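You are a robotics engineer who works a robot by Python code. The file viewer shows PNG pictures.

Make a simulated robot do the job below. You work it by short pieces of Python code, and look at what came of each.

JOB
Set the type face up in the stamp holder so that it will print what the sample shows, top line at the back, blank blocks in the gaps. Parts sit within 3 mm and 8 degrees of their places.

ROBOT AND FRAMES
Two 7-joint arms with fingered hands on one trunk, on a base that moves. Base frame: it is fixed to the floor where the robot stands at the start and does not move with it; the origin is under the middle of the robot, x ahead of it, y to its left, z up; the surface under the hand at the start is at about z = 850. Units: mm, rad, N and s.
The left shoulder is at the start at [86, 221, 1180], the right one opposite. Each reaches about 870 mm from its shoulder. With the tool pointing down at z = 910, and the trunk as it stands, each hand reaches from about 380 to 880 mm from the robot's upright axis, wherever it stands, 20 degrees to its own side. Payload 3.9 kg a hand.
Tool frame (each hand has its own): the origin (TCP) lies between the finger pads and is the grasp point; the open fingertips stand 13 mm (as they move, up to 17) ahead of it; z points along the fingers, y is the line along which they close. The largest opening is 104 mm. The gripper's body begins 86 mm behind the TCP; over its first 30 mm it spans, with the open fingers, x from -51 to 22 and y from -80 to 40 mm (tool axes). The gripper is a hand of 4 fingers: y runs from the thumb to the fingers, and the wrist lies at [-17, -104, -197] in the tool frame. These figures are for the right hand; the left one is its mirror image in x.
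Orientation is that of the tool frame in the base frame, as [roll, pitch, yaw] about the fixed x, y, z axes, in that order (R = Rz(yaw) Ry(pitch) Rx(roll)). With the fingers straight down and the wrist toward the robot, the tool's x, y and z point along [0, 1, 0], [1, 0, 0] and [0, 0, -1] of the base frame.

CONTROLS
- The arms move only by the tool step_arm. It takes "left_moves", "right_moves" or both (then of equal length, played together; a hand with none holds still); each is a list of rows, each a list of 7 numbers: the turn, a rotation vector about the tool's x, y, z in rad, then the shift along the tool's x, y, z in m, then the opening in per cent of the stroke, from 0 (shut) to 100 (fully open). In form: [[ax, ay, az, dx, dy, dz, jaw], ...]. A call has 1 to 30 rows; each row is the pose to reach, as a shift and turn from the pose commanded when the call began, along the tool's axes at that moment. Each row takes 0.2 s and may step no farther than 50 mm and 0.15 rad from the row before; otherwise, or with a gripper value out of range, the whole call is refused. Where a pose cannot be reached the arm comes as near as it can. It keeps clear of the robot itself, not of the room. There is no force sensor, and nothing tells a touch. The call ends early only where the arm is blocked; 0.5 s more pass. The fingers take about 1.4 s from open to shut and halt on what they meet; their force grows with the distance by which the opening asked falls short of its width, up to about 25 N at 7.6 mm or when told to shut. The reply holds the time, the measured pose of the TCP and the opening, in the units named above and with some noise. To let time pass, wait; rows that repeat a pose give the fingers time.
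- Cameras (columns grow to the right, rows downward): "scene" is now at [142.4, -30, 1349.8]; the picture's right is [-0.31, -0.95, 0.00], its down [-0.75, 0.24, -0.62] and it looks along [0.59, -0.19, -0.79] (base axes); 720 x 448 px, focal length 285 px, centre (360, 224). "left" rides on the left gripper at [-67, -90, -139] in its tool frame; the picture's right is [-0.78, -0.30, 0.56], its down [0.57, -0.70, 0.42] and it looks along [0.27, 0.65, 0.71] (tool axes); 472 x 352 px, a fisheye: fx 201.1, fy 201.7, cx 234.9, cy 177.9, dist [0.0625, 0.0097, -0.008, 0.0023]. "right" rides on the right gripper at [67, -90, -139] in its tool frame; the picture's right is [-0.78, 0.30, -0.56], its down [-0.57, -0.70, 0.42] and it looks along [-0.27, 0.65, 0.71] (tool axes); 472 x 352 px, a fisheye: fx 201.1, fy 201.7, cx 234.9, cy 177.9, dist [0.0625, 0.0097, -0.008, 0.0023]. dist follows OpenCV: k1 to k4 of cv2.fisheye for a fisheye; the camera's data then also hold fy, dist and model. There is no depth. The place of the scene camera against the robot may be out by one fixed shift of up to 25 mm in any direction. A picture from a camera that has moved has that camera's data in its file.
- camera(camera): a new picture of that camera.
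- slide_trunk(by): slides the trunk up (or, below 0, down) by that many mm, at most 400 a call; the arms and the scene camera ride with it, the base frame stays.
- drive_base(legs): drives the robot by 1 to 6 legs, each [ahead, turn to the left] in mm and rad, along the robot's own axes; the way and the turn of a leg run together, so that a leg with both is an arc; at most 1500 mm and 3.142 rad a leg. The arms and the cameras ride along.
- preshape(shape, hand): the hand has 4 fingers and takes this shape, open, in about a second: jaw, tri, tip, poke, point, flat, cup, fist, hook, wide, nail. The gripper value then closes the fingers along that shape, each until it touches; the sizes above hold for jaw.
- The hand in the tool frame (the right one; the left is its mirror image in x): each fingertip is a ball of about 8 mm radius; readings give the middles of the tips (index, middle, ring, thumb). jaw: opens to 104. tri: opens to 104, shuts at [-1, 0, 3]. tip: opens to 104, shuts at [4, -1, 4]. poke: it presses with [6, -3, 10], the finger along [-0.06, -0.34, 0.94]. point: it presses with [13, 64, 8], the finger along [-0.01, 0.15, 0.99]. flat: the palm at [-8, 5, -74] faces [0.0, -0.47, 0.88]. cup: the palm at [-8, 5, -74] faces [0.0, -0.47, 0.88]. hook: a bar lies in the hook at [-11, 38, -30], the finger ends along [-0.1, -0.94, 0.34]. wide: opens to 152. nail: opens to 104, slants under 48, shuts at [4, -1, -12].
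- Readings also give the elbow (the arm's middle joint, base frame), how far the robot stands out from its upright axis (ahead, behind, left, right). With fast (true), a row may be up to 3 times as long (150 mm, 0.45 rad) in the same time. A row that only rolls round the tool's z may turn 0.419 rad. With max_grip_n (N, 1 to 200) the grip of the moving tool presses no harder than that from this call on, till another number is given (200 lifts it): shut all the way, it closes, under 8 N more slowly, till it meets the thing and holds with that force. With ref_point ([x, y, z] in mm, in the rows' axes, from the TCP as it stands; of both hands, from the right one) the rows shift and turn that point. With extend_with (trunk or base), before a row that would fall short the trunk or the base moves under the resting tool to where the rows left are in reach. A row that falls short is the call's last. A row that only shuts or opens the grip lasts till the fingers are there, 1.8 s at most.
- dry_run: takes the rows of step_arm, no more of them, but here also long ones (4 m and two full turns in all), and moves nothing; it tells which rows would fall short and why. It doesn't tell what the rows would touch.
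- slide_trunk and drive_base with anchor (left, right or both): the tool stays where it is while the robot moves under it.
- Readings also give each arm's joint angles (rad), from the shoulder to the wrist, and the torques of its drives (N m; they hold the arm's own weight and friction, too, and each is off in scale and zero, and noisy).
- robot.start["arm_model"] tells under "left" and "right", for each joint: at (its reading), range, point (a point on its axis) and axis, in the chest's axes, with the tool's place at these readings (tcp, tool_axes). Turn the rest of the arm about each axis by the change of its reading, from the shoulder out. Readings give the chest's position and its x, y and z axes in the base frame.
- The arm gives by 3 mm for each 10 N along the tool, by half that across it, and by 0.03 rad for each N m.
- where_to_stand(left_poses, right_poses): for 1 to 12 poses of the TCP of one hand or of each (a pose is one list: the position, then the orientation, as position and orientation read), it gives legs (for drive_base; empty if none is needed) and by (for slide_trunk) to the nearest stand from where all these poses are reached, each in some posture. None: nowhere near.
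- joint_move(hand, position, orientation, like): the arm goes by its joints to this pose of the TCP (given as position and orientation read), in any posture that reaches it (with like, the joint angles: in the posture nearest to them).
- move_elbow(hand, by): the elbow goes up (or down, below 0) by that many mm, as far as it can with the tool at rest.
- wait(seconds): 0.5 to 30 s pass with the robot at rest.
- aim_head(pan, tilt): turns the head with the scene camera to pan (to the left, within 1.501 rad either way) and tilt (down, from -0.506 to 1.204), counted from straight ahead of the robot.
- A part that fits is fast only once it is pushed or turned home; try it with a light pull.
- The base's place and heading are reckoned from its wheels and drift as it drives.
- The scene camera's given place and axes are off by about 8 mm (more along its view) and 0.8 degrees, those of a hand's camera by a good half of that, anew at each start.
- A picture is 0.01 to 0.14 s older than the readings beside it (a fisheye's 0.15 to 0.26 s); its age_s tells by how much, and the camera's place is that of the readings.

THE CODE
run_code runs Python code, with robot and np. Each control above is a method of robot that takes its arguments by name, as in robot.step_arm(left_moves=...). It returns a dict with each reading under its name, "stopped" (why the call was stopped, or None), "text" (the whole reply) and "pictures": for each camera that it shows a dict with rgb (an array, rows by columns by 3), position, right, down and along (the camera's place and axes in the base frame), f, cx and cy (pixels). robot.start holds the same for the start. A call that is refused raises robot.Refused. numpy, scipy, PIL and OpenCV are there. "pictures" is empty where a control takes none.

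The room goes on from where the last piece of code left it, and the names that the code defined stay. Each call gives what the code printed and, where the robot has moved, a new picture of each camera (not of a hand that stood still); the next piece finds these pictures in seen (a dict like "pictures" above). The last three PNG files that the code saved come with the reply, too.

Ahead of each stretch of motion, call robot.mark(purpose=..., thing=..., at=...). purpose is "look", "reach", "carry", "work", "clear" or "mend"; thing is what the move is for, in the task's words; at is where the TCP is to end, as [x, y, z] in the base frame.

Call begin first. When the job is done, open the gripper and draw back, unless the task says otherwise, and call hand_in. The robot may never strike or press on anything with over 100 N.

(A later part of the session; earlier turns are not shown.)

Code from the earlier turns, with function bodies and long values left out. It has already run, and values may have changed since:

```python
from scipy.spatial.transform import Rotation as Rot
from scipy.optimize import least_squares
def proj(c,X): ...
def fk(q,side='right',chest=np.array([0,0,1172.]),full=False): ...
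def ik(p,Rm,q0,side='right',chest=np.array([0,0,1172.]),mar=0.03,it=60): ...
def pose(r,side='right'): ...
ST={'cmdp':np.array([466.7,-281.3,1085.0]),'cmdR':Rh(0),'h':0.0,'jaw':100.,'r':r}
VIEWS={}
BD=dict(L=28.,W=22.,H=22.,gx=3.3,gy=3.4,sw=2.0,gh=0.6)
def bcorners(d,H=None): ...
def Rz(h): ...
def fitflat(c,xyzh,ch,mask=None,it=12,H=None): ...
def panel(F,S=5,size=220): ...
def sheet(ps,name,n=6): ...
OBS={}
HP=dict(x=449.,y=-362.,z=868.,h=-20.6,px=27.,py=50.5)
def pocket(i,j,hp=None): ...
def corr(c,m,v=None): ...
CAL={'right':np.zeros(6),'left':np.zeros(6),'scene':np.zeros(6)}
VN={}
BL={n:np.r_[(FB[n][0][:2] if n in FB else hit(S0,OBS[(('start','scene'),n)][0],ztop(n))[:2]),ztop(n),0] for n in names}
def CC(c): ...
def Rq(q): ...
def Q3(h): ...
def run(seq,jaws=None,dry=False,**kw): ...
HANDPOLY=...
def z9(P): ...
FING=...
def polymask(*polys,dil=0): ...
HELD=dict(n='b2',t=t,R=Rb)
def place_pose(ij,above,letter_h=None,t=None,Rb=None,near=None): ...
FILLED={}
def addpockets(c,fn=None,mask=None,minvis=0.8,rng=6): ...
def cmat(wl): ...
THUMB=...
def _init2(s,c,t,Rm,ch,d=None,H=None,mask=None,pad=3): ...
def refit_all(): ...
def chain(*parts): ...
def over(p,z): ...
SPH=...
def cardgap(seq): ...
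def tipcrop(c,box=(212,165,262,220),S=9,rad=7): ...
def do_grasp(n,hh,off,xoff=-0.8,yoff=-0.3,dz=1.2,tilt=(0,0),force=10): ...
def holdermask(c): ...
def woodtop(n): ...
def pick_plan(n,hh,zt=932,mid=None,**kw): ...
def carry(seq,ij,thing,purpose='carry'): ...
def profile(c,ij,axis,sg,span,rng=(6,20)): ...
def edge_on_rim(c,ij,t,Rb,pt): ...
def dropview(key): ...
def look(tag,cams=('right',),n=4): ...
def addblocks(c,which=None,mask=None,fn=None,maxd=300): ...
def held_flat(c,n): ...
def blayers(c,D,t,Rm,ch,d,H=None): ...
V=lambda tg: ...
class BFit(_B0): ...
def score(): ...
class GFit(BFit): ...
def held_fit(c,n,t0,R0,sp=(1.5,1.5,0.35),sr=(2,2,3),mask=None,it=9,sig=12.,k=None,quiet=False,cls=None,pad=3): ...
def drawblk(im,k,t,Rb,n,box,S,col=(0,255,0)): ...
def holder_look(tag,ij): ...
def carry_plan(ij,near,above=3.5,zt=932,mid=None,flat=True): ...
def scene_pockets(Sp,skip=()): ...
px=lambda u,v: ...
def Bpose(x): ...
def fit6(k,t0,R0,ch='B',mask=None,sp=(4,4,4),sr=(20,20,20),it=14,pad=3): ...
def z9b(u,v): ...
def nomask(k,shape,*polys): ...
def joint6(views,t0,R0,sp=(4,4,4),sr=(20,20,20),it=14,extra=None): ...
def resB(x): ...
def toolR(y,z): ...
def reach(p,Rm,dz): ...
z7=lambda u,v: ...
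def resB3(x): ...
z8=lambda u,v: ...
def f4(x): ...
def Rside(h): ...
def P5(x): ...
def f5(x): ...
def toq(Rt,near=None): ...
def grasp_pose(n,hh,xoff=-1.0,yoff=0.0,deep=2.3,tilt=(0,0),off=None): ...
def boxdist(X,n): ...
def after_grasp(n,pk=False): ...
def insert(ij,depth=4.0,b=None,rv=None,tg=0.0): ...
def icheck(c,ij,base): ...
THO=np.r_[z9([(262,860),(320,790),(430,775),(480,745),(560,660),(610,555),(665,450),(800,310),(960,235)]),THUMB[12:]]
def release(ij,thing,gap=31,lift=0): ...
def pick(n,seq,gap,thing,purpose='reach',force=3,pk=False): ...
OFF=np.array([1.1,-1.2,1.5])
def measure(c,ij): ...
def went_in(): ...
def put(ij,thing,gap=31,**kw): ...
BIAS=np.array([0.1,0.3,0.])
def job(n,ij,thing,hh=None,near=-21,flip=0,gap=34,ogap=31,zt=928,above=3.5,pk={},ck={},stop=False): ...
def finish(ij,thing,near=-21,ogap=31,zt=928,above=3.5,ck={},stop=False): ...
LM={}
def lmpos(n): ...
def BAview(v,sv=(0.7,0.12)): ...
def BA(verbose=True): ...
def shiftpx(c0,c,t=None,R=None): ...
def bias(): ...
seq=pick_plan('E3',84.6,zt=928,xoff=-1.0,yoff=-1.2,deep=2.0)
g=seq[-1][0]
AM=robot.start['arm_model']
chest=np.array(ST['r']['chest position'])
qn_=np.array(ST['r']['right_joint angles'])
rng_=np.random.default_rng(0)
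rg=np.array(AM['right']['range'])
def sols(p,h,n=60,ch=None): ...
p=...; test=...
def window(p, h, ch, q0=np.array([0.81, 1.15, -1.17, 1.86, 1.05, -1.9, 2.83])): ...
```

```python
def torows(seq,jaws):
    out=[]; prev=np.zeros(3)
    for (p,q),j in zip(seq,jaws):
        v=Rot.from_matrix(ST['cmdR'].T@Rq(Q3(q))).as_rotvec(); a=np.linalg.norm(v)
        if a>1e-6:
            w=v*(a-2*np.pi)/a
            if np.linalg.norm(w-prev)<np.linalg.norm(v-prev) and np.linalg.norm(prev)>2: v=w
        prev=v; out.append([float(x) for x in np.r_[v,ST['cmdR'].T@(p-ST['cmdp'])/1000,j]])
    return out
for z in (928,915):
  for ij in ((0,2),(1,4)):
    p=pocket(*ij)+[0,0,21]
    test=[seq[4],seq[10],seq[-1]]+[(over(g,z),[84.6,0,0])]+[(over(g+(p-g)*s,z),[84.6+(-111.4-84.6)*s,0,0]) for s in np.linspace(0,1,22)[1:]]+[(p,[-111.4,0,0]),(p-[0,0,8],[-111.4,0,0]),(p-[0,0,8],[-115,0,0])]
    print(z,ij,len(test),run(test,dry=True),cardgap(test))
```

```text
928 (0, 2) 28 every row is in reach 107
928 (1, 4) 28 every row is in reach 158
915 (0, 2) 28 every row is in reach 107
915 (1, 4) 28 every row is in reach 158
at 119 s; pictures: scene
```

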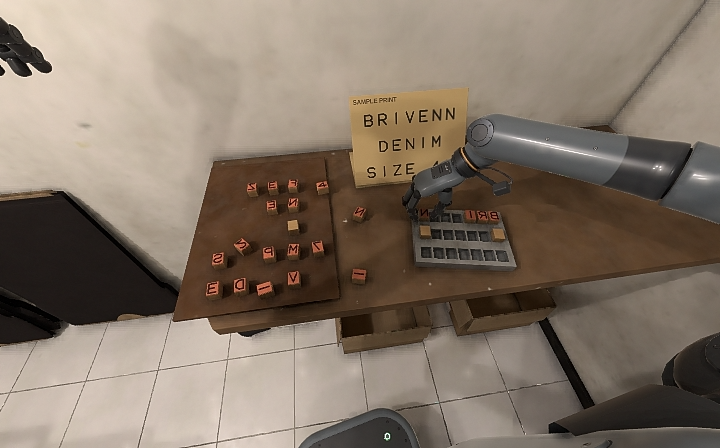

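```python
print(SPH)
seq=pick_plan('E3',84.6,zt=928,xoff=-1.0,yoff=-1.2,deep=2.0)
c=pick('E3',seq,30.5,'type E',force=3); print(ST['r']['right_finger_gap'], HELD['t'])
```

```text
[((-17, -104, -197), 58), ((-17, -70, -150), 48), ((-15, -30, -100), 45), ((-15, 15, -90), 38), ((67, -90, -139), 32), ((-15, 45, -50), 32), ((0, -45, -45), 25), ((-35, 0, -60), 20), ((0, 25, 0), 20), ((0, -25, 0), 12)]
[470.9 171.7 877.1] [84.6  0.   0. ] 18 card 116 every row is in reach
t 123.8 rows 19 p [470.6 170.5 878.6] err [-0.3 -1.2  1.5] rot [ 0.1   0.05 -0.08] gap 18.9 chest [0.1, 0.7, 1244.0] q [ 0.98  0.36 -1.25  1.64  1.09 -0.9  -0.1 ]
 cam-derived tool - cmd [ 1.5 -1.2  1.3] [ 0.18 -0.07 -0.2 ]
 tips [[8.2, 19.1, 3.8], [-11.0, 18.3, 3.7], [-30.1, -7.6, -57.3], [-0.3, -17.0, 2.3]]
 view g_E3#34 (0.045093254068183264, 3)
 marks 3 vis-cmd [ 1.1 -0.6  1.1]
E3 moved [ 0.1  2.1  0.  -2.2] in tool [-0.78  0.87 -4.54] dh 88.0 e 14.1
18.9 [-0.78173707  0.86550742 -4.54465343]
at 124 s; pictures: scene, right, a.png
```

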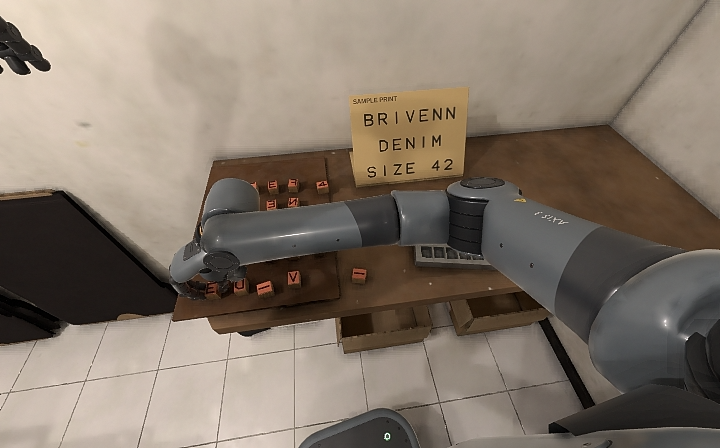

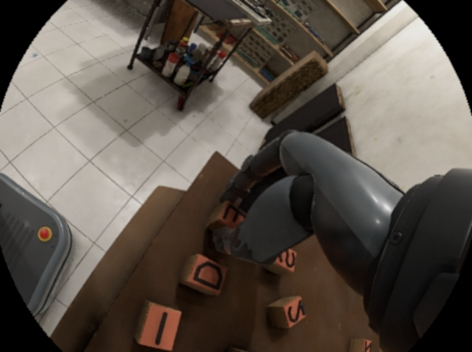

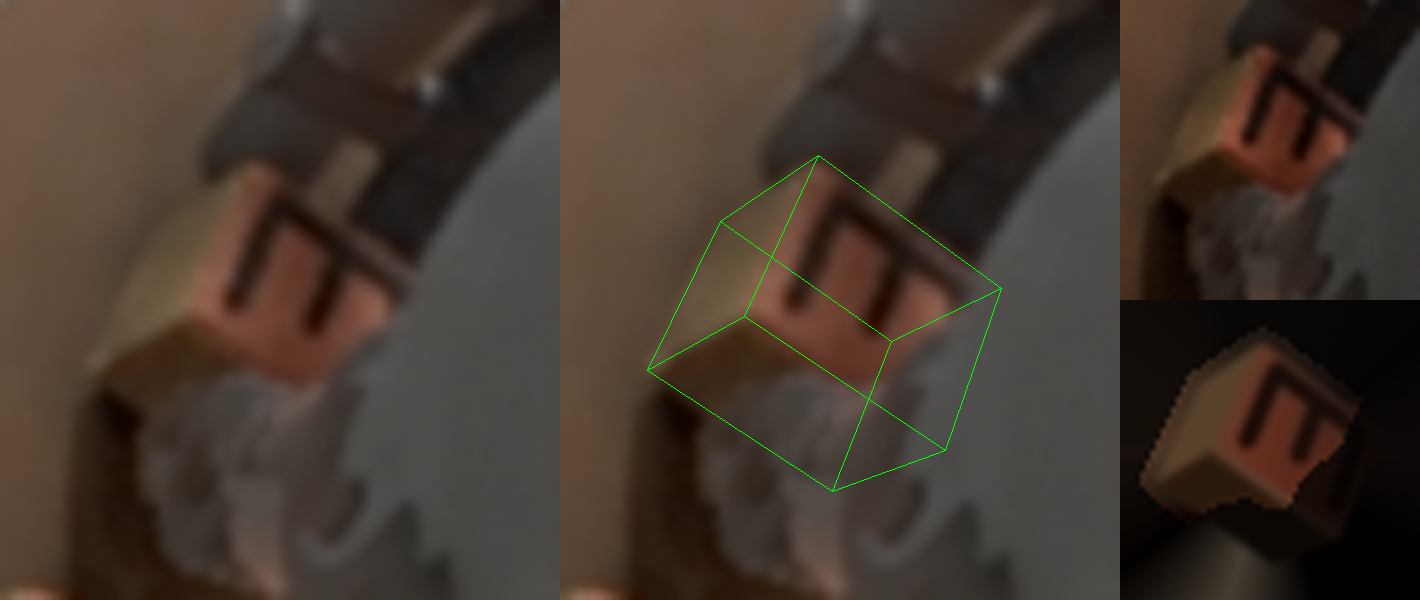

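```python
def turnplan(p,q,zt,z_end_rows,wmax=0.146,z_start=(6,24)):
    """lift, swing over with the turn spread evenly, come down"""
    s0=ST['cmdp']; q0=ST['q']; dh=abs(q[0]-q0[0]); wm=np.degrees(wmax); n=3
    while True:
        v=np.array([min(wm,3.6*(k+1),3.4*(n-k)) for k in range(n)])
        if v.sum()>=dh: break
        n+=1
    sh=np.cumsum(v)/v.sum(); L=np.linalg.norm((p-s0)[:2]); u=np.array([min(1,0.3*(k+0.3),0.22*(n-k-0.7)) for k in range(n)]); sp=np.cumsum(u)/u.sum()
    zs=[s0[2]+z_start[1],zt-6]+[zt]*(n-4)+[zt-4,zt-13]
    out=[(s0+[0,0,z_start[0]],q0)]+[(over(s0+(p-s0)*sp[k],zs[k]),q0+(q-q0)*sh[k]) for k in range(n)]+[(p+[0,0,z],q) for z in z_end_rows]
    return out
HELD['flip']=0
p,q=place_pose((0,2),3.5,near=-111); p=p-OFF; q[1:]=0
seq=turnplan(p,q,926,(8,0))
for a,b in seq: print(a.round(0),b.round(1))
print(len(seq),cardgap(seq),run(seq,dry=True) if len(seq)<=30 else '')
```

```text
[471. 172. 883.] [84.6  0.   0. ]
[471. 169. 901.] [81.  0.  0.]
[471. 160. 920.] [73.9  0.   0. ]
[472. 142. 926.] [65.7  0.   0. ]
[474. 117. 926.] [57.4  0.   0. ]
[475.  91. 926.] [49.2  0.   0. ]
[476.  66. 926.] [40.9  0.   0. ]
[477.  41. 926.] [32.7  0.   0. ]
[479.  15. 926.] [24.4  0.   0. ]
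[480. -10. 926.] [16.2  0.   0. ]
[481. -36. 926.] [7.9 0.  0. ]
[482. -61. 926.] [-0.3  0.   0. ]
[484. -86. 926.] [-8.6  0.   0. ]
[ 485. -112.  926.] [-16.8   0.    0. ]
[ 486. -137.  926.] [-25.1   0.    0. ]
[ 488. -163.  926.] [-33.3   0.    0. ]
[ 489. -188.  926.] [-41.6   0.    0. ]
[ 490. -214.  926.] [-49.8   0.    0. ]
[ 491. -239.  926.] [-58.1   0.    0. ]
[ 493. -264.  926.] [-66.3   0.    0. ]
[ 494. -290.  926.] [-74.6   0.    0. ]
[ 495. -314.  926.] [-82.8   0.    0. ]
[ 496. -332.  926.] [-91.1   0.    0. ]
[ 497. -345.  926.] [-99.3   0.    0. ]
[ 497. -352.  922.] [-106.    0.    0.]
[ 497. -354.  913.] [-109.4    0.     0. ]
[ 497. -354.  898.] [-109.4    0.     0. ]
[ 497. -354.  890.] [-109.4    0.     0. ]
28 117 every row is in reach
at 124 s; pictures: scene
```

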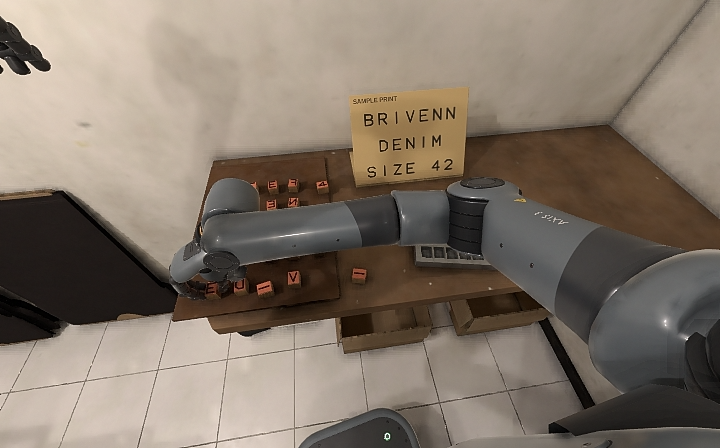

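```python
c=carry(seq,(0,2),'type E')
```

```text
t 129.9 rows 28 p [ 497.9 -353.9  891. ] err [0.8 0.1 0.6] rot [ 0.01 -0.07  0.02] gap 19.3 chest [0.2, 0.6, 1243.8] q [ 0.7   1.11 -1.02  1.88  0.96 -1.97  2.76]
 tips [[7.9, 18.3, 4.6], [-11.0, 18.3, 3.7], [-29.8, -6.0, -58.9], [-0.3, -17.0, 2.3]] elbow [235.1, -453.9, 1155.7]
 cam-derived tool - cmd [ 1.8 -1.5  0.4] [ 0.07 -0.06  0.01]
 coarse [0.5 0.  0. ] pockets 2
 view p_E3#35 (0.05113285081997644, 2)
 vis-cmd [ 1.55 -1.48  0.68] VN [ 0.23 -0.04 -0.07 -0.   -0.03  0.01]
 held change [-0.13 -0.05  0.11  1.58 -0.59 -0.69] bottom [-0.37 -0.67  0.1 ] e 5.6
  free   [0.13 0.65 2.57] [1.85 0.63 0.7 ]
  notilt [0.38 0.19 2.55] [ 0.29 -0.02  1.  ]
  differential [0.41 0.03 2.68] [-0.47  0.08  1.08]
  as gripped [ 0.53 -0.    2.67] [ 0.29 -0.02  0.  ]
  => foot [0.31 0.29 2.6 ] turn [0.56 0.23 0.92]
at 130 s; pictures: scene, right, b.png
```

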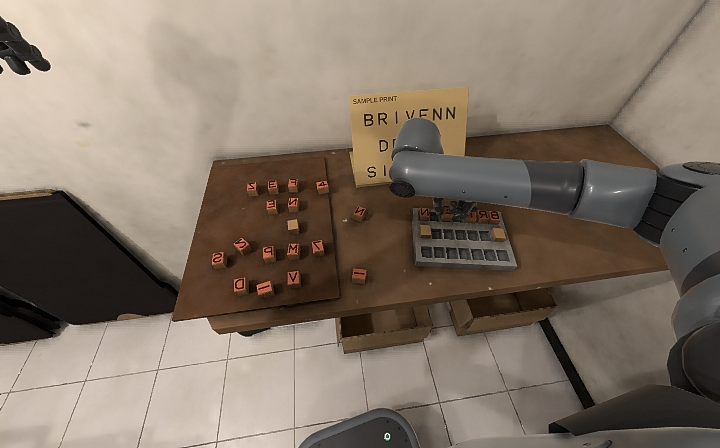

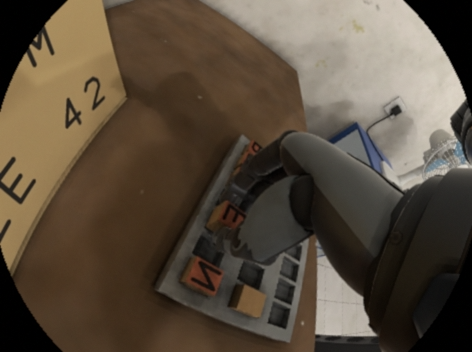

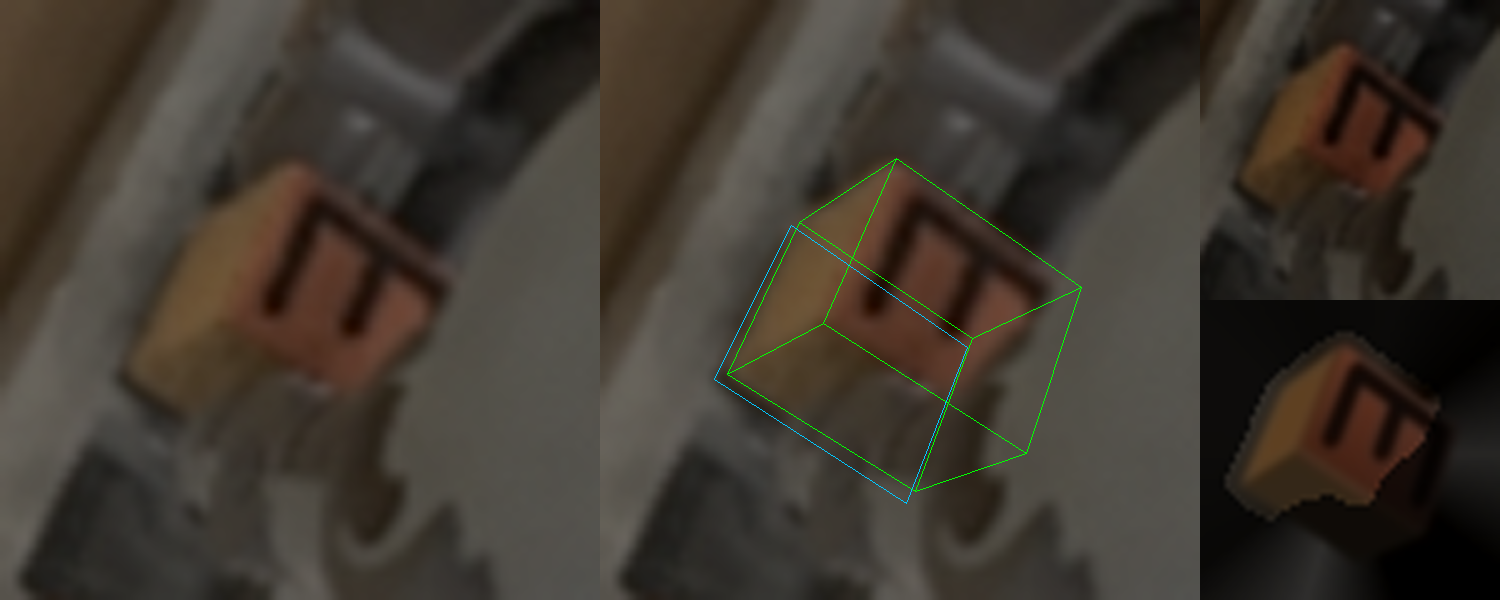

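```python
TOP=lambda n:12.7 if n[0]=='b' else 14.8
sname=lambda ij:'s%d%d'%ij
def handfree(c,dil=2): return ~polymask(THUMB,FING,HANDPOLY,z9([(220,740),(440,440),(640,560),(420,850)]),THO,dil=dil)&(c['rgb'].sum(-1)>12)
def addseated(c,which=None,fn=None,minvis=0.85):
    cc=CC(c); key=(c['tag'],c['cam']); hf=handfree(c); T_,_=bcorners(BD); ps=[]; out={}
    for ij in (which if which is not None else list(FILLED)):
        n,fl=FILLED[ij]; s=sname(ij); OBS.pop((key,s),None); P=LM.get(s,pocket(*ij)+[0,0,TOP(n)]); uv=proj(cc,P)
        if not(18<uv[0]<454 and 18<uv[1]<336) or np.hypot(*(uv-[235,178]))>220: continue
        poly=proj(cc,T_@Rz(HP['h']).T+P); m=polymask(poly)
        if hf[m].mean()<minvis: continue
        mk=hf&(polymask(poly,dil=2) if n[0]!='b' else polymask(poly,dil=3))
        x,e,F=fitflat(cc,np.r_[P,HP['h']+fl],n[0],mask=mk,it=8,H=TOP(n)); d=Rz(HP['h']).T@(x[:3]-P)
        if np.abs(d).max()>2.5 or e>17 or abs(x[3]-HP['h']-fl)>4.5: print('  skip',ij,d.round(1),round(e,1)); continue
        LM.setdefault(s,P); OBS[(key,s)]=(proj(cc,x[:3]),x[3]); out[ij]=np.r_[d[:2],x[3]-HP['h']-fl].round(1).tolist(); ps.append(panel(F,size=160))
    if fn and ps: sheet(ps,fn,8)
    return out
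def fitLM(verbose=False,it=3):
    vs=sorted({k[0] for k in OBS if k[1] in LM})
    for _ in range(it):
        for s in LM:
            ij=(int(s[1]),int(s[2])); ob=[(corr(VIEWS[k[0]],CAL[k[0][1]],VN.get(k[0])),OBS[k][0]) for k in OBS if k[1]==s]; P0=pocket(*ij)+[0,0,TOP(FILLED[ij][0])]
            sol=least_squares(lambda x:np.r_[np.concatenate([(proj(cc,P0+x)-u)/0.3 for cc,u in ob]) if ob else [],x/[0.4,0.4,0.3]],np.zeros(3),loss='soft_l1',f_scale=2); LM[s]=P0+sol.x
        for v in vs: BAview(v)
    if verbose:
        for s in LM:
            ij=(int(s[1]),int(s[2])); print(s,(Rz(HP['h']).T@(LM[s]-pocket(*ij))).round(2),sum(k[1]==s for k in OBS))
hist={'p_B#17':[(1,6),(1,0)],'p_R#21':[(1,6),(1,0),(0,6)],'o_R#23':[(1,6),(1,0),(0,6)],'p_I1#25':[(1,6),(1,0),(0,6),(0,5)],'o_I1#27':[(1,6),(1,0),(0,6),(0,5)],'p_N1#31':[(1,0),(0,4)],'o_N1#33':[(1,0),(0,4)]}
for tg,w in hist.items(): print(tg,addseated(VIEWS[(tg,'right')],w))
cE=c; Fs=addpockets(cE,fn='c.png',minvis=0.55,rng=2); print({k:(F.x.round(2)) for k,F in Fs.items()}); print(addseated(cE,fn='d.png'))
fitLM(True); BA(); print(VN[(cE['tag'],'right')].round(2))
measure(cE,(0,2));
```

```text
p_B#17 {(1, 6): [-0.1, -0.1, -1.4], (1, 0): [-0.6, 0.7, 0.5]}
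p_R#21 {(1, 6): [-0.2, -0.2, -1.3], (1, 0): [-0.6, 0.7, 0.4]}
o_R#23 {(1, 6): [-0.0, -0.3, -0.9], (1, 0): [-0.5, 0.7, 0.2]}
p_I1#25 {(1, 6): [-0.3, -0.6, -1.4], (1, 0): [-0.6, 0.6, -0.2]}
o_I1#27 {(1, 6): [-0.3, -0.4, -1.7], (1, 0): [-0.5, 0.6, 0.3]}
p_N1#31 {(1, 0): [-0.9, 0.8, 0.8]}
o_N1#33 {(1, 0): [-0.7, 1.0, 0.5]}
 coarse [0. 0. 0.] pockets 3
{(2, 0): array([-0.04, -0.02]), (2, 1): array([0.11, 0.08]), (2, 2): array([ 0.43, -0.18])}
{(1, 0): [-1.0, 0.4, 0.0], (0, 0): [-0.4, -0.5, 0.3]}
s16 [-0.18 -0.19 12.82] 5
s10 [-0.64  0.57 12.95] 8
s00 [-0.17 -0.31 14.88] 1
 view p_E3#35 (0.1268450475541567, 5)
[ 0.02 -0.06 -0.24 -0.   -0.06  0.03]
 held change [-0.13 -0.05  0.11  1.58 -0.59 -0.69] bottom [-0.37 -0.67  0.1 ] e 5.6
  free   [0.25 0.78 2.64] [1.83 0.66 0.69]
  notilt [0.49 0.32 2.62] [0.28 0.01 1.  ]
  differential [0.52 0.16 2.75] [-0.49  0.11  1.08]
  as gripped [0.64 0.13 2.74] [0.28 0.01 0.  ]
  => foot [0.42 0.42 2.67] turn [0.54 0.26 0.92]
at 130 s; pictures: c.png, d.png, b.png
```

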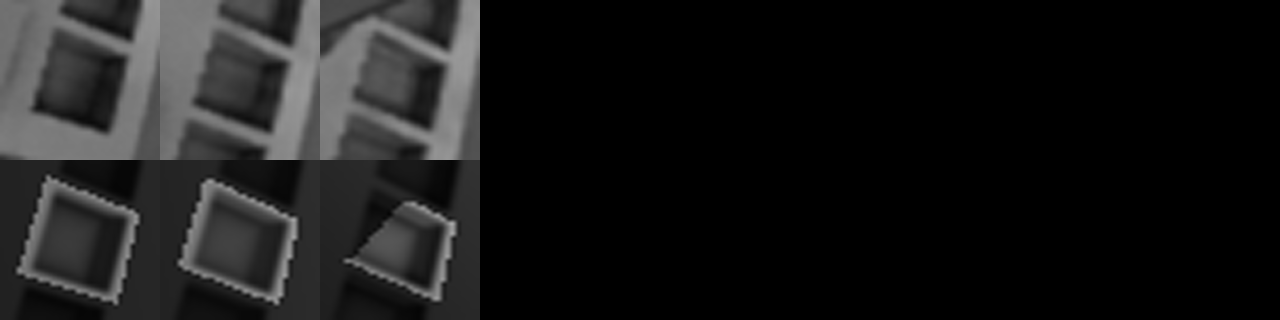

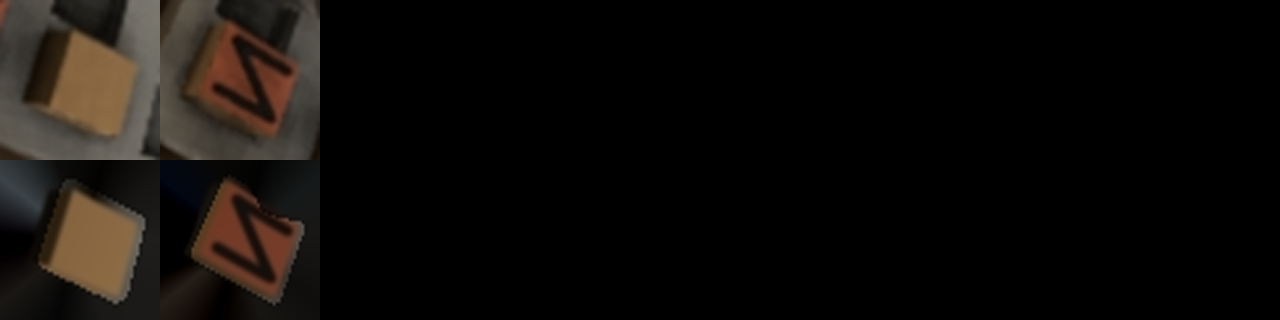

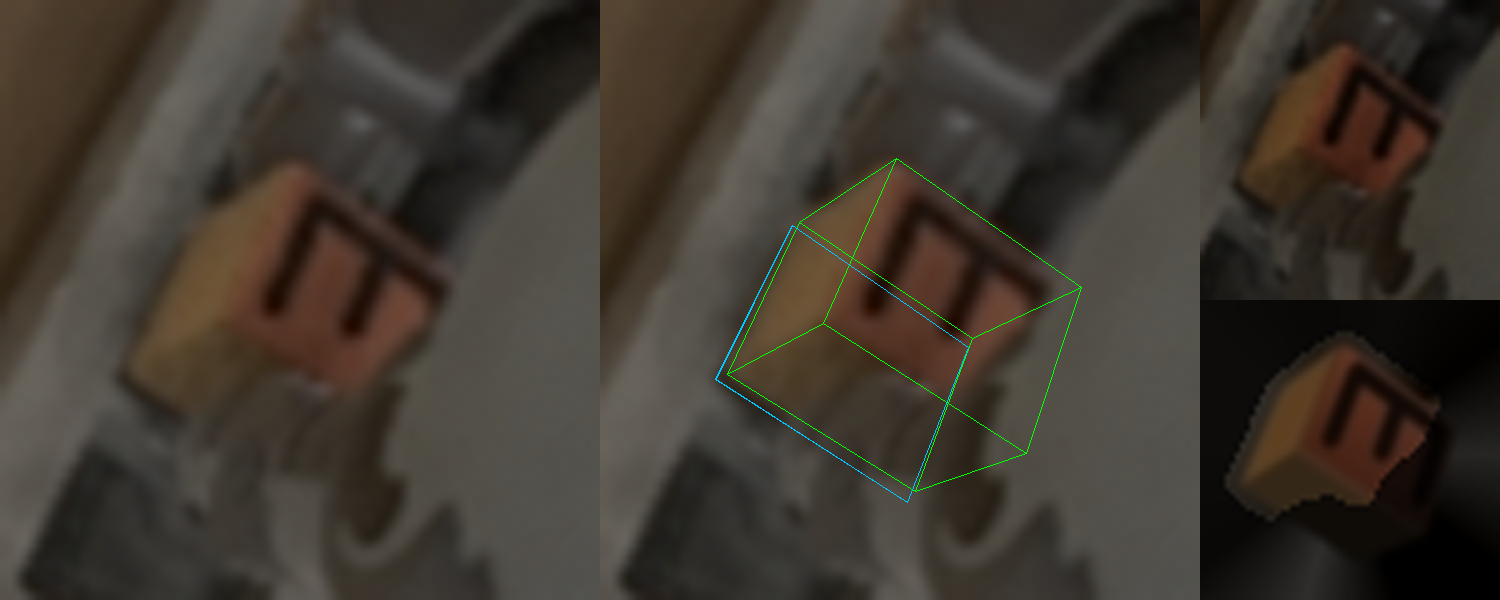

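```python
_addpockets=addpockets
def addpockets(c,fn=None,mask=None,minvis=0.8,rng=6):
    if len(FILLED)>=19: rng=0
    try: Fs=_addpockets(c,fn,mask,minvis,rng)
    except ValueError: Fs=_addpockets(c,fn,mask,minvis,0)
    if Fs: BAview((c['tag'],c['cam']))
    o=addseated(c); print(' seated marks',o); return Fs
def bias(): return Rz(ST['h']-HP['h'])@BIAS
print(bias())
put((0,2),'type E',27,b=HELD['b']+bias()*0.7,depth=4.8)
```

```text
[ 0.30330477 -0.08947745  0.        ]
t 130.9 rows 3 p [ 496.9 -355.3  883.7] err [ 0.5 -1.2  0.8] rot [-0.09 -0.15 -0.04] gap 19.7 chest [0.2, 0.6, 1243.8] q [ 0.69  1.1  -1.02  1.86  0.95 -1.96  2.78]
 cam-derived tool - cmd [ 0.9 -2.6  0.5] [-0.05 -0.12 -0.19]
 coarse [ 1.  -1.5  0. ] pockets 2
 seated marks {(1, 0): [-0.3, -0.2, -0.6], (0, 0): [-0.2, -0.5, 0.2]}
 view i_E3#36 (0.1270710172538477, 4)
 held back by [-0.8  -0.07  0.12] TCP over rim 13.3 foot if unmoved [-0.9  -0.26 -4.61] [-0.48  0.06 -0.03] shift px [ 0.09 -0.06]
t 131.8 rows 1 p [ 497.1 -355.2  883.7] err [ 0.7 -1.1  0.8] rot [ 0.07 -0.09 -0.04] gap 24.6 chest [0.1, 0.6, 1243.8] q [ 0.69  1.1  -1.02  1.86  0.95 -1.96  2.78]
 cam-derived tool - cmd [ 1.2 -2.5  0.5] [-0.   -0.13 -0.18]
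 coarse [ 0.5 -1.5  0. ] pockets 3
 seated marks {(1, 0): [-0.4, -0.2, -0.8], (0, 0): [-0.4, -0.5, -0.1]}
 view o_E3#37 (0.1387480328756472, 5)
 seated: xy [0.1 0.5] top over rim 16.3 tilt,turn [ 2.8 -1.  -1.2] e 8.1
at 132 s; pictures: scene, right, c.png, a.png
```

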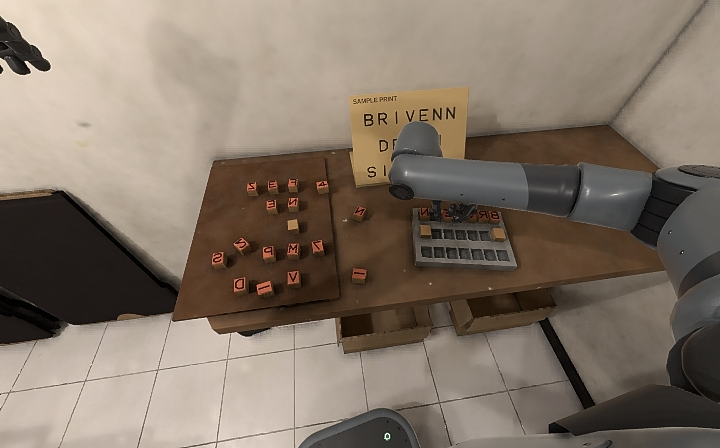

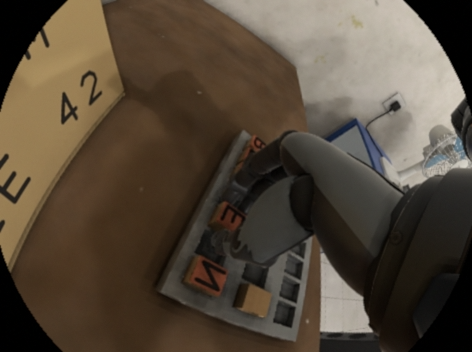

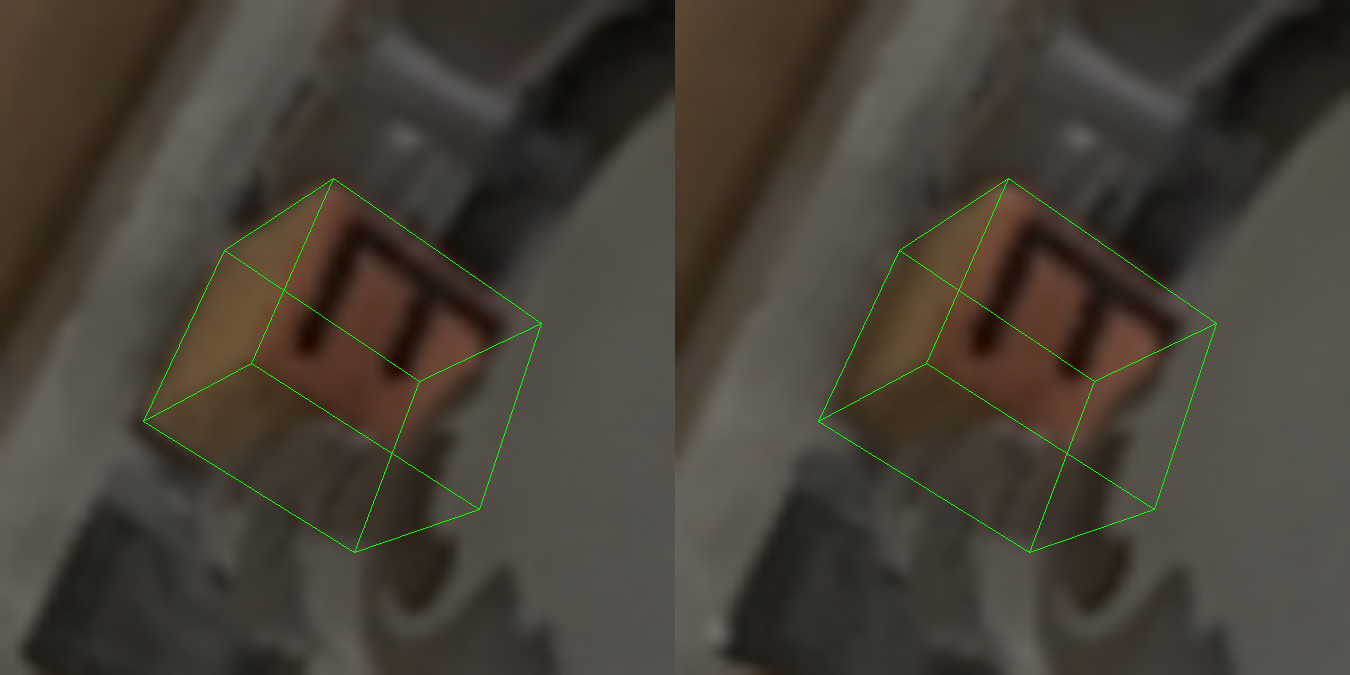

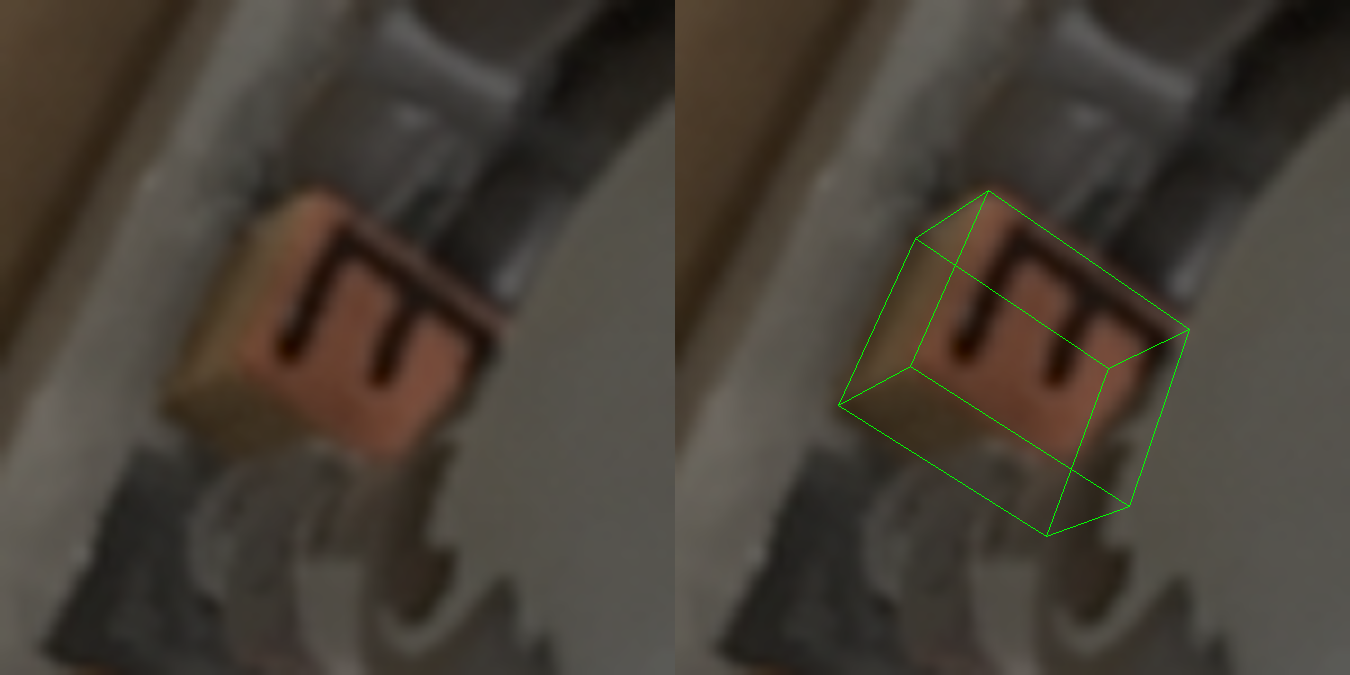

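```python
seq=pick_plan('2',-58.4,zt=928,xoff=-1.0,yoff=-0.6,deep=2.0)
g=seq[-1][0]; p=pocket(2,0)+[0,0,21]
test=[seq[4],seq[10],seq[-1]]+[(over(g,926),[-58.4,0,0])]+[(over(g+(p-g)*s,926),[-58.4+127*s,0,0]) for s in np.linspace(0,1,18)[1:]]+[(p,[68.6,0,0]),(p-[0,0,8],[68.6,0,0])]
tx=run(test,dry=True); print(tx)
if 'every row' in tx and 'every row' in run(seq,dry=True):
    c=pick('2',seq,31,'type 2',force=3); print(ST['r']['right_finger_gap'], HELD['t'])
```

```text
[560.8 109.8 877.1] [-58.4   0.    0. ] 18 card 118 every row is in reach
every row is in reach
t 136.9 rows 19 p [561.4 109.2 877.7] err [ 0.6 -0.6  0.6] rot [ 0.07 -0.29 -0.2 ] gap 18.9 chest [0.1, 0.8, 1243.9] q [ 1.45 -0.03 -1.68  1.07  1.14 -1.66  2.49]
 cam-derived tool - cmd [-0.9 -1.2  1.1] [ 0.01 -0.25 -0.3 ]
 tips [[9.1, 18.8, 4.9], [-10.9, 17.6, 3.8], [-29.9, -7.1, -56.3], [-0.3, -16.4, 2.8]]
  skip Z [-0.1 -1.8  0.   1.3] 10.8
  skip S [-1.8 -1.   0.   0.3] 18.1
 view g_2#38 (0.1057276534087498, 5)
 marks 5 vis-cmd [ 1.1 -0.8  0.2]
2 moved [ 0.5 -2.   0.  -1.8] in tool [-1.66  1.24 -5.39] dh -91.6 e 14.0
18.9 [-1.6647578   1.24039276 -5.39060521]
at 137 s; pictures: scene, right, a.png
```

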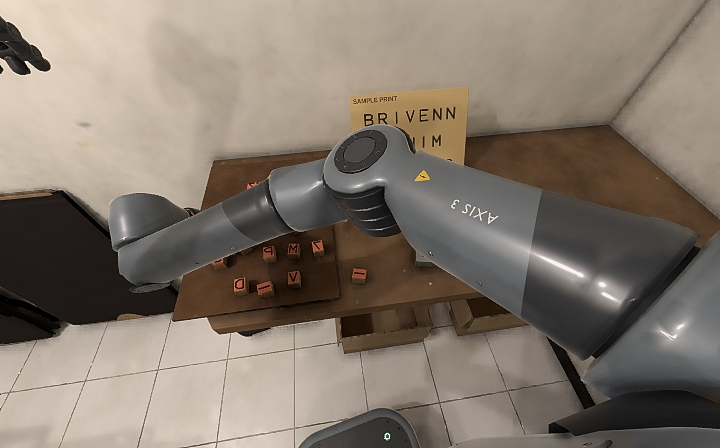

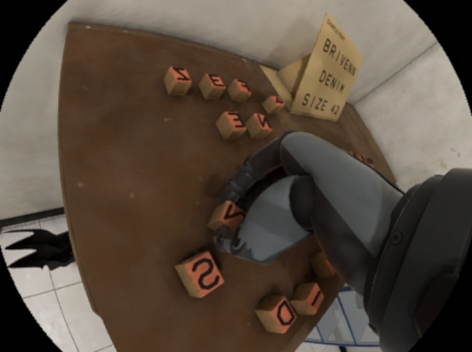

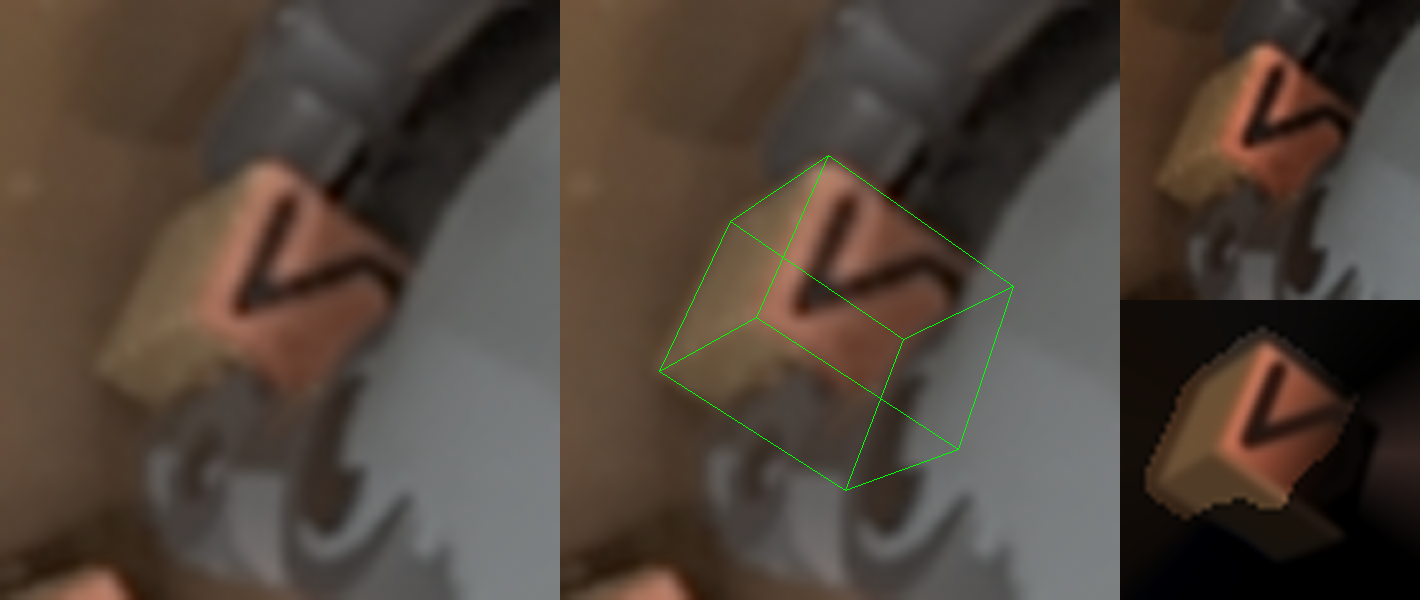

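```python
HELD['flip']=0
p,q=place_pose((2,0),3.5,near=69); p=p-OFF; q[1:]=0
seq=turnplan(p,q,926,(8,0))
tx=run(seq,dry=True); print(len(seq),p.round(1),q,cardgap(seq),tx,max(np.linalg.norm(a[0]-b[0]) for a,b in zip(seq,seq[1:])))
if 'every row' in tx: c=carry(seq,(2,0),'type 2')
```

```text
20 [ 420.4 -268.4  889.6] [70.20461269  0.          0.        ] 174 every row is in reach 31.789999185948492
t 141.5 rows 20 p [ 421.  -268.   889.3] err [ 0.6  0.4 -0.3] rot [ 0.15  0.31 -0.23] gap 18.9 chest [-0.5, -0.4, 1240.5] q [ 1.68  1.65 -2.22  2.17  2.26 -0.4  -1.09]
 tips [[8.1, 18.9, 3.9], [-10.9, 17.6, 3.8], [-29.5, -7.0, -59.6], [-0.3, -16.4, 2.8]] elbow [179.3, -478.9, 1334.2]
 cam-derived tool - cmd [2.4 0.7 1. ] [ 0.18  0.12 -0.26]
 coarse [1. 1. 0.] pockets 5
 seated marks {(0, 0): [0.2, -0.2, 0.2], (0, 2): [-0.2, -0.1, -2.2]}
 view p_2#39 (0.12245098869854813, 7)
 vis-cmd [ 0.9  -0.71  1.32] VN [-0.87  0.3  -1.57  0.1   0.07  0.01]
 held change [-0.5   0.32  0.06  0.88 -0.46  0.6 ] bottom [-0.68 -0.03  0.06] e 8.6
  free   [0.38 0.32 3.27] [-0.99 -0.67 -0.87]
  notilt [0.21 0.65 3.23] [-0.12 -0.19 -0.77]
  differential [0.06 0.61 3.35] [ 0.05 -0.01 -0.69]
  as gripped [-0.3   0.33  3.33] [-0.12 -0.19 -0.27]
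  => foot [0.22 0.53 3.28] turn [-0.36 -0.29 -0.78]
at 142 s; pictures: scene, right, b.png
```

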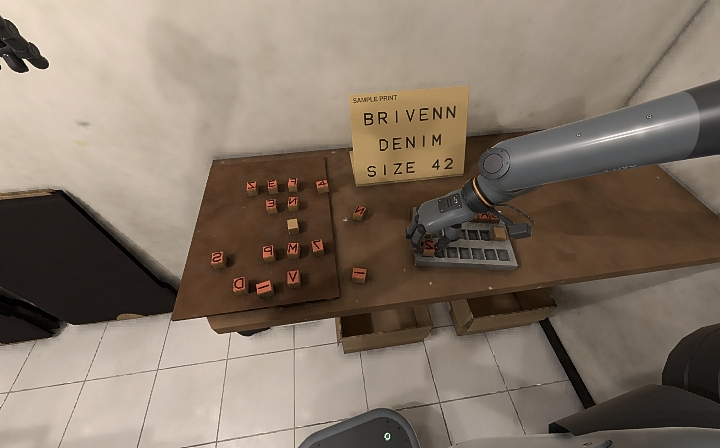

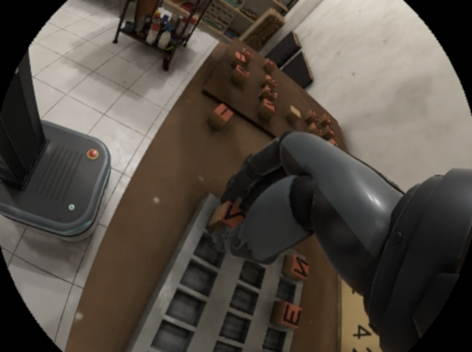

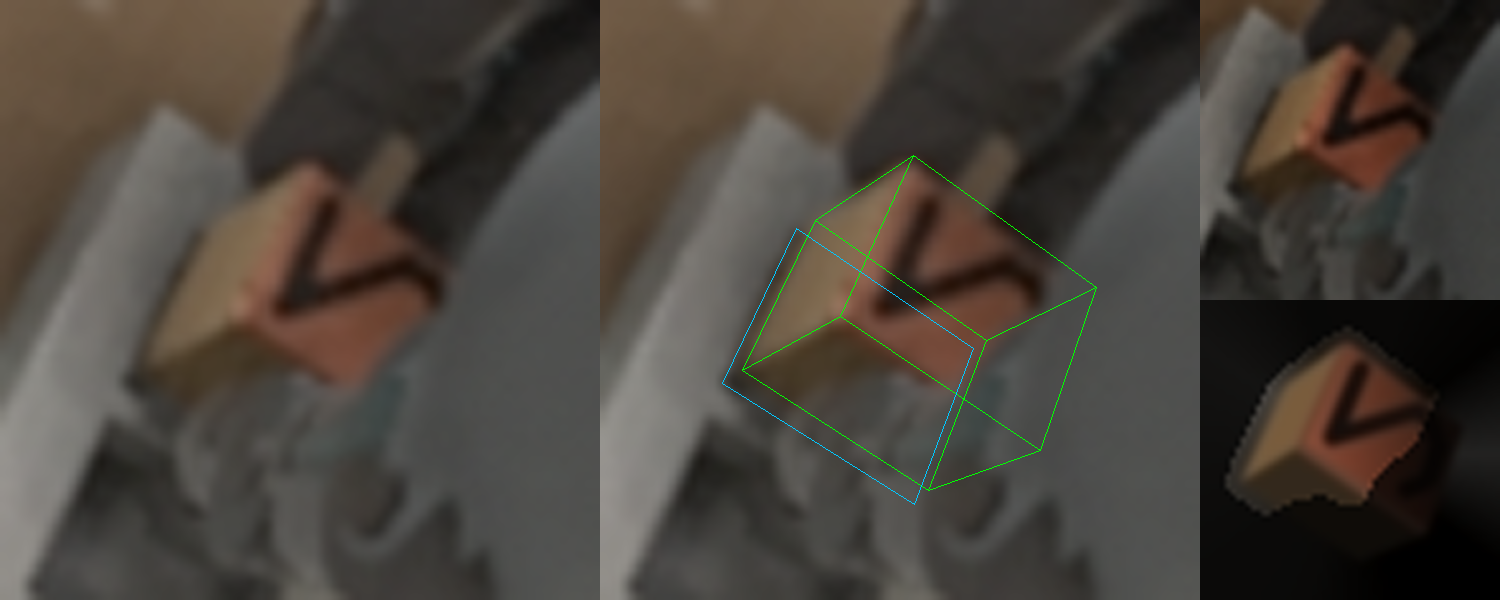

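```python
put((2,0),'type 2',31,b=HELD['b']+bias()*0.7,depth=4.2)
```

```text
t 142.4 rows 3 p [ 421.7 -268.5  884.3] err [1.5 0.4 2.2] rot [ 0.2   0.11 -0.04] gap 19.2 chest [-0.6, -0.3, 1240.5] q [ 1.64  1.63 -2.2   2.16  2.29 -0.4  -1.14]
 cam-derived tool - cmd [1.  0.8 1.8] [ 0.24  0.1  -0.1 ]
 coarse [0. 1. 0.] pockets 5
 seated marks {(0, 0): [0.6, -0.2, -0.1], (0, 2): [-0.0, -0.1, -1.8]}
 view i_2#40 (0.15273125330099696, 7)
 held back by [-0.17  0.34  0.83] TCP over rim 13.8 foot if unmoved [-0.11  0.4  -3.3 ] [ 0.14 -0.06  0.27] shift px [-0.14 -0.06]
t 143.9 rows 1 p [ 421.7 -268.2  884.5] err [1.5 0.7 2.4] rot [ 0.2   0.11 -0.04] gap 29.5 chest [-0.6, -0.1, 1240.5] q [ 1.64  1.63 -2.2   2.16  2.29 -0.4  -1.14]
 cam-derived tool - cmd [1.  1.2 1.9] [ 0.25  0.09 -0.15]
 coarse [0.5 1.5 0. ] pockets 5
 seated marks {(0, 0): [0.6, 0.0, -0.2], (0, 2): [0.2, -0.1, -1.7]}
 view o_2#41 (0.09502161675949038, 7)
 seated: xy [0.8 1.9] top over rim 12.5 tilt,turn [-1.5  0.   2.2] e 9.6
at 144 s; pictures: scene, right, c.png, a.png
```

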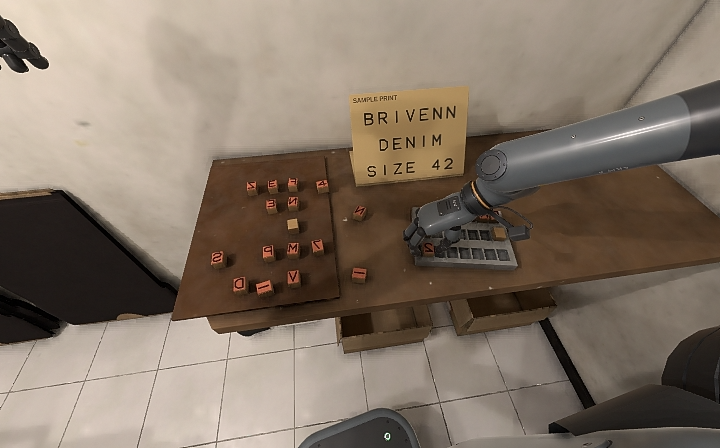

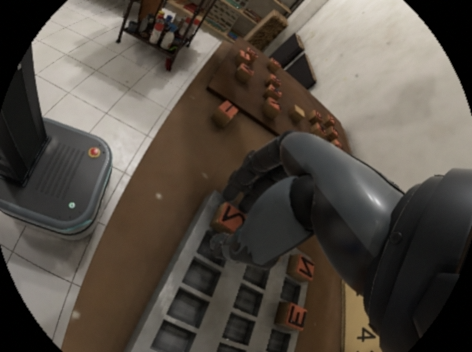

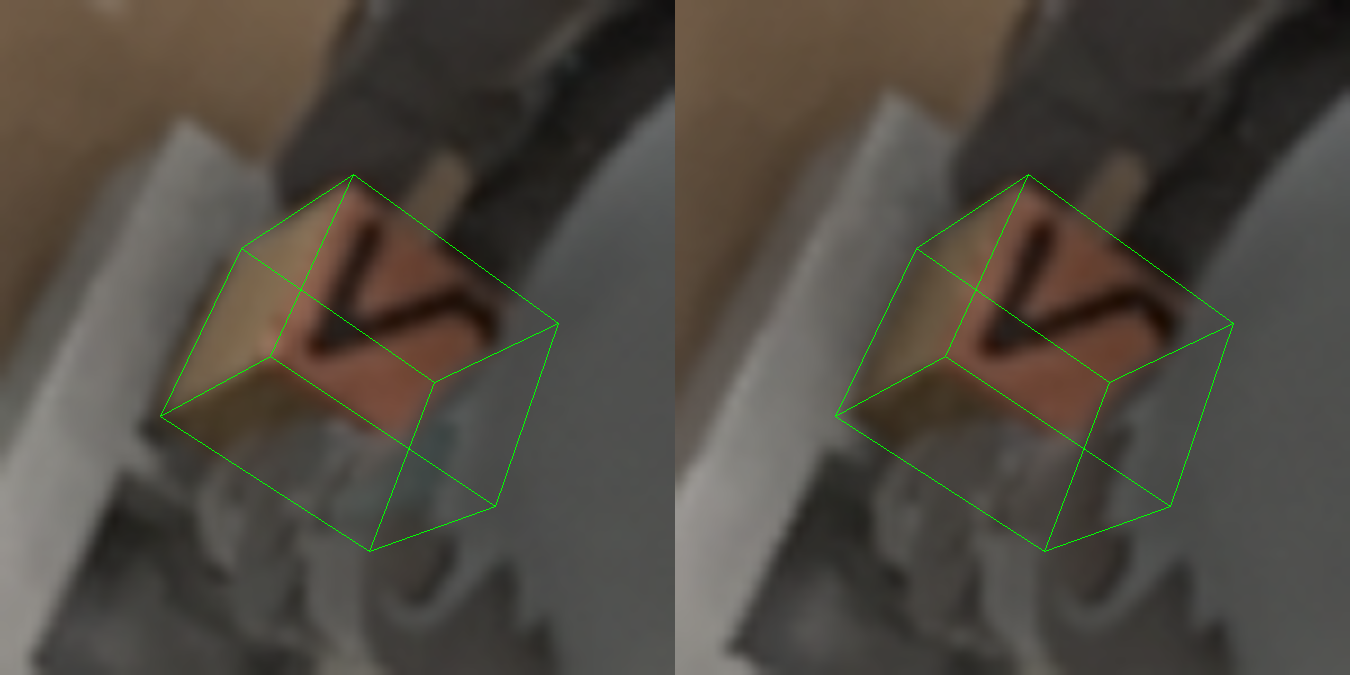

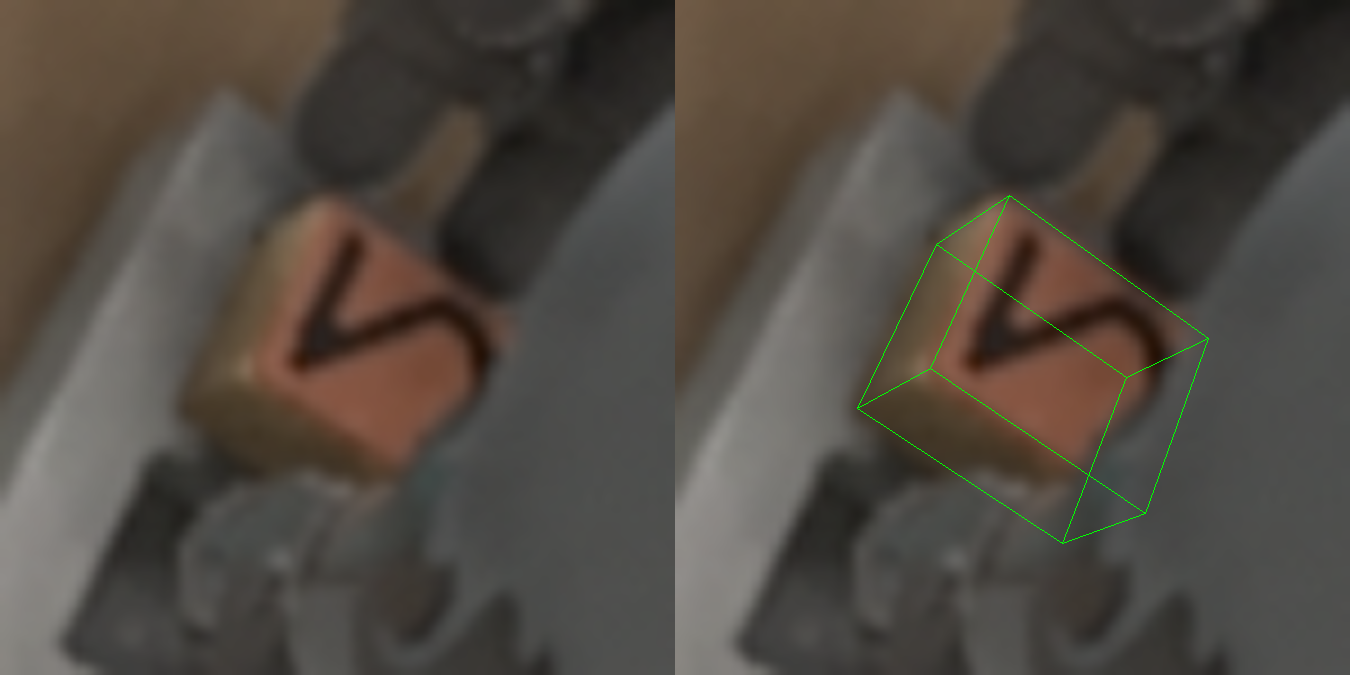

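```python
job('V',(0,3),'type V',above=5,stop=True)
```

```text
[446.5  17.7 877.1] [-8.7  0.   0. ] 18 card 202 every row is in reach
t 148.9 rows 19 p [447.2  17.4 876.9] err [ 0.7 -0.3 -0.2] rot [-0.04  0.1   0.26] gap 25.0 chest [-0.6, -0.3, 1241.0] q [ 1.12  0.65 -1.67  2.11  0.42 -1.55  2.03]
 cam-derived tool - cmd [ 1.5 -1.3  0.7] [-0.05  0.14  0.22]
 tips [[8.6, 21.6, 4.3], [-10.9, 21.0, 4.3], [-30.5, -7.7, -57.8], [-0.3, -19.7, 2.9]]
 view g_V#42 (0.13683112610594514, 6)
 marks 6 vis-cmd [ 1.3 -1.   0.7]
V moved [ 3.  -0.4  0.  -0.7] in tool [-0.7   1.41 -4.88] dh -0.9 e 9.4
CHECK GRIP
at 149 s; pictures: scene, right, a.png
```

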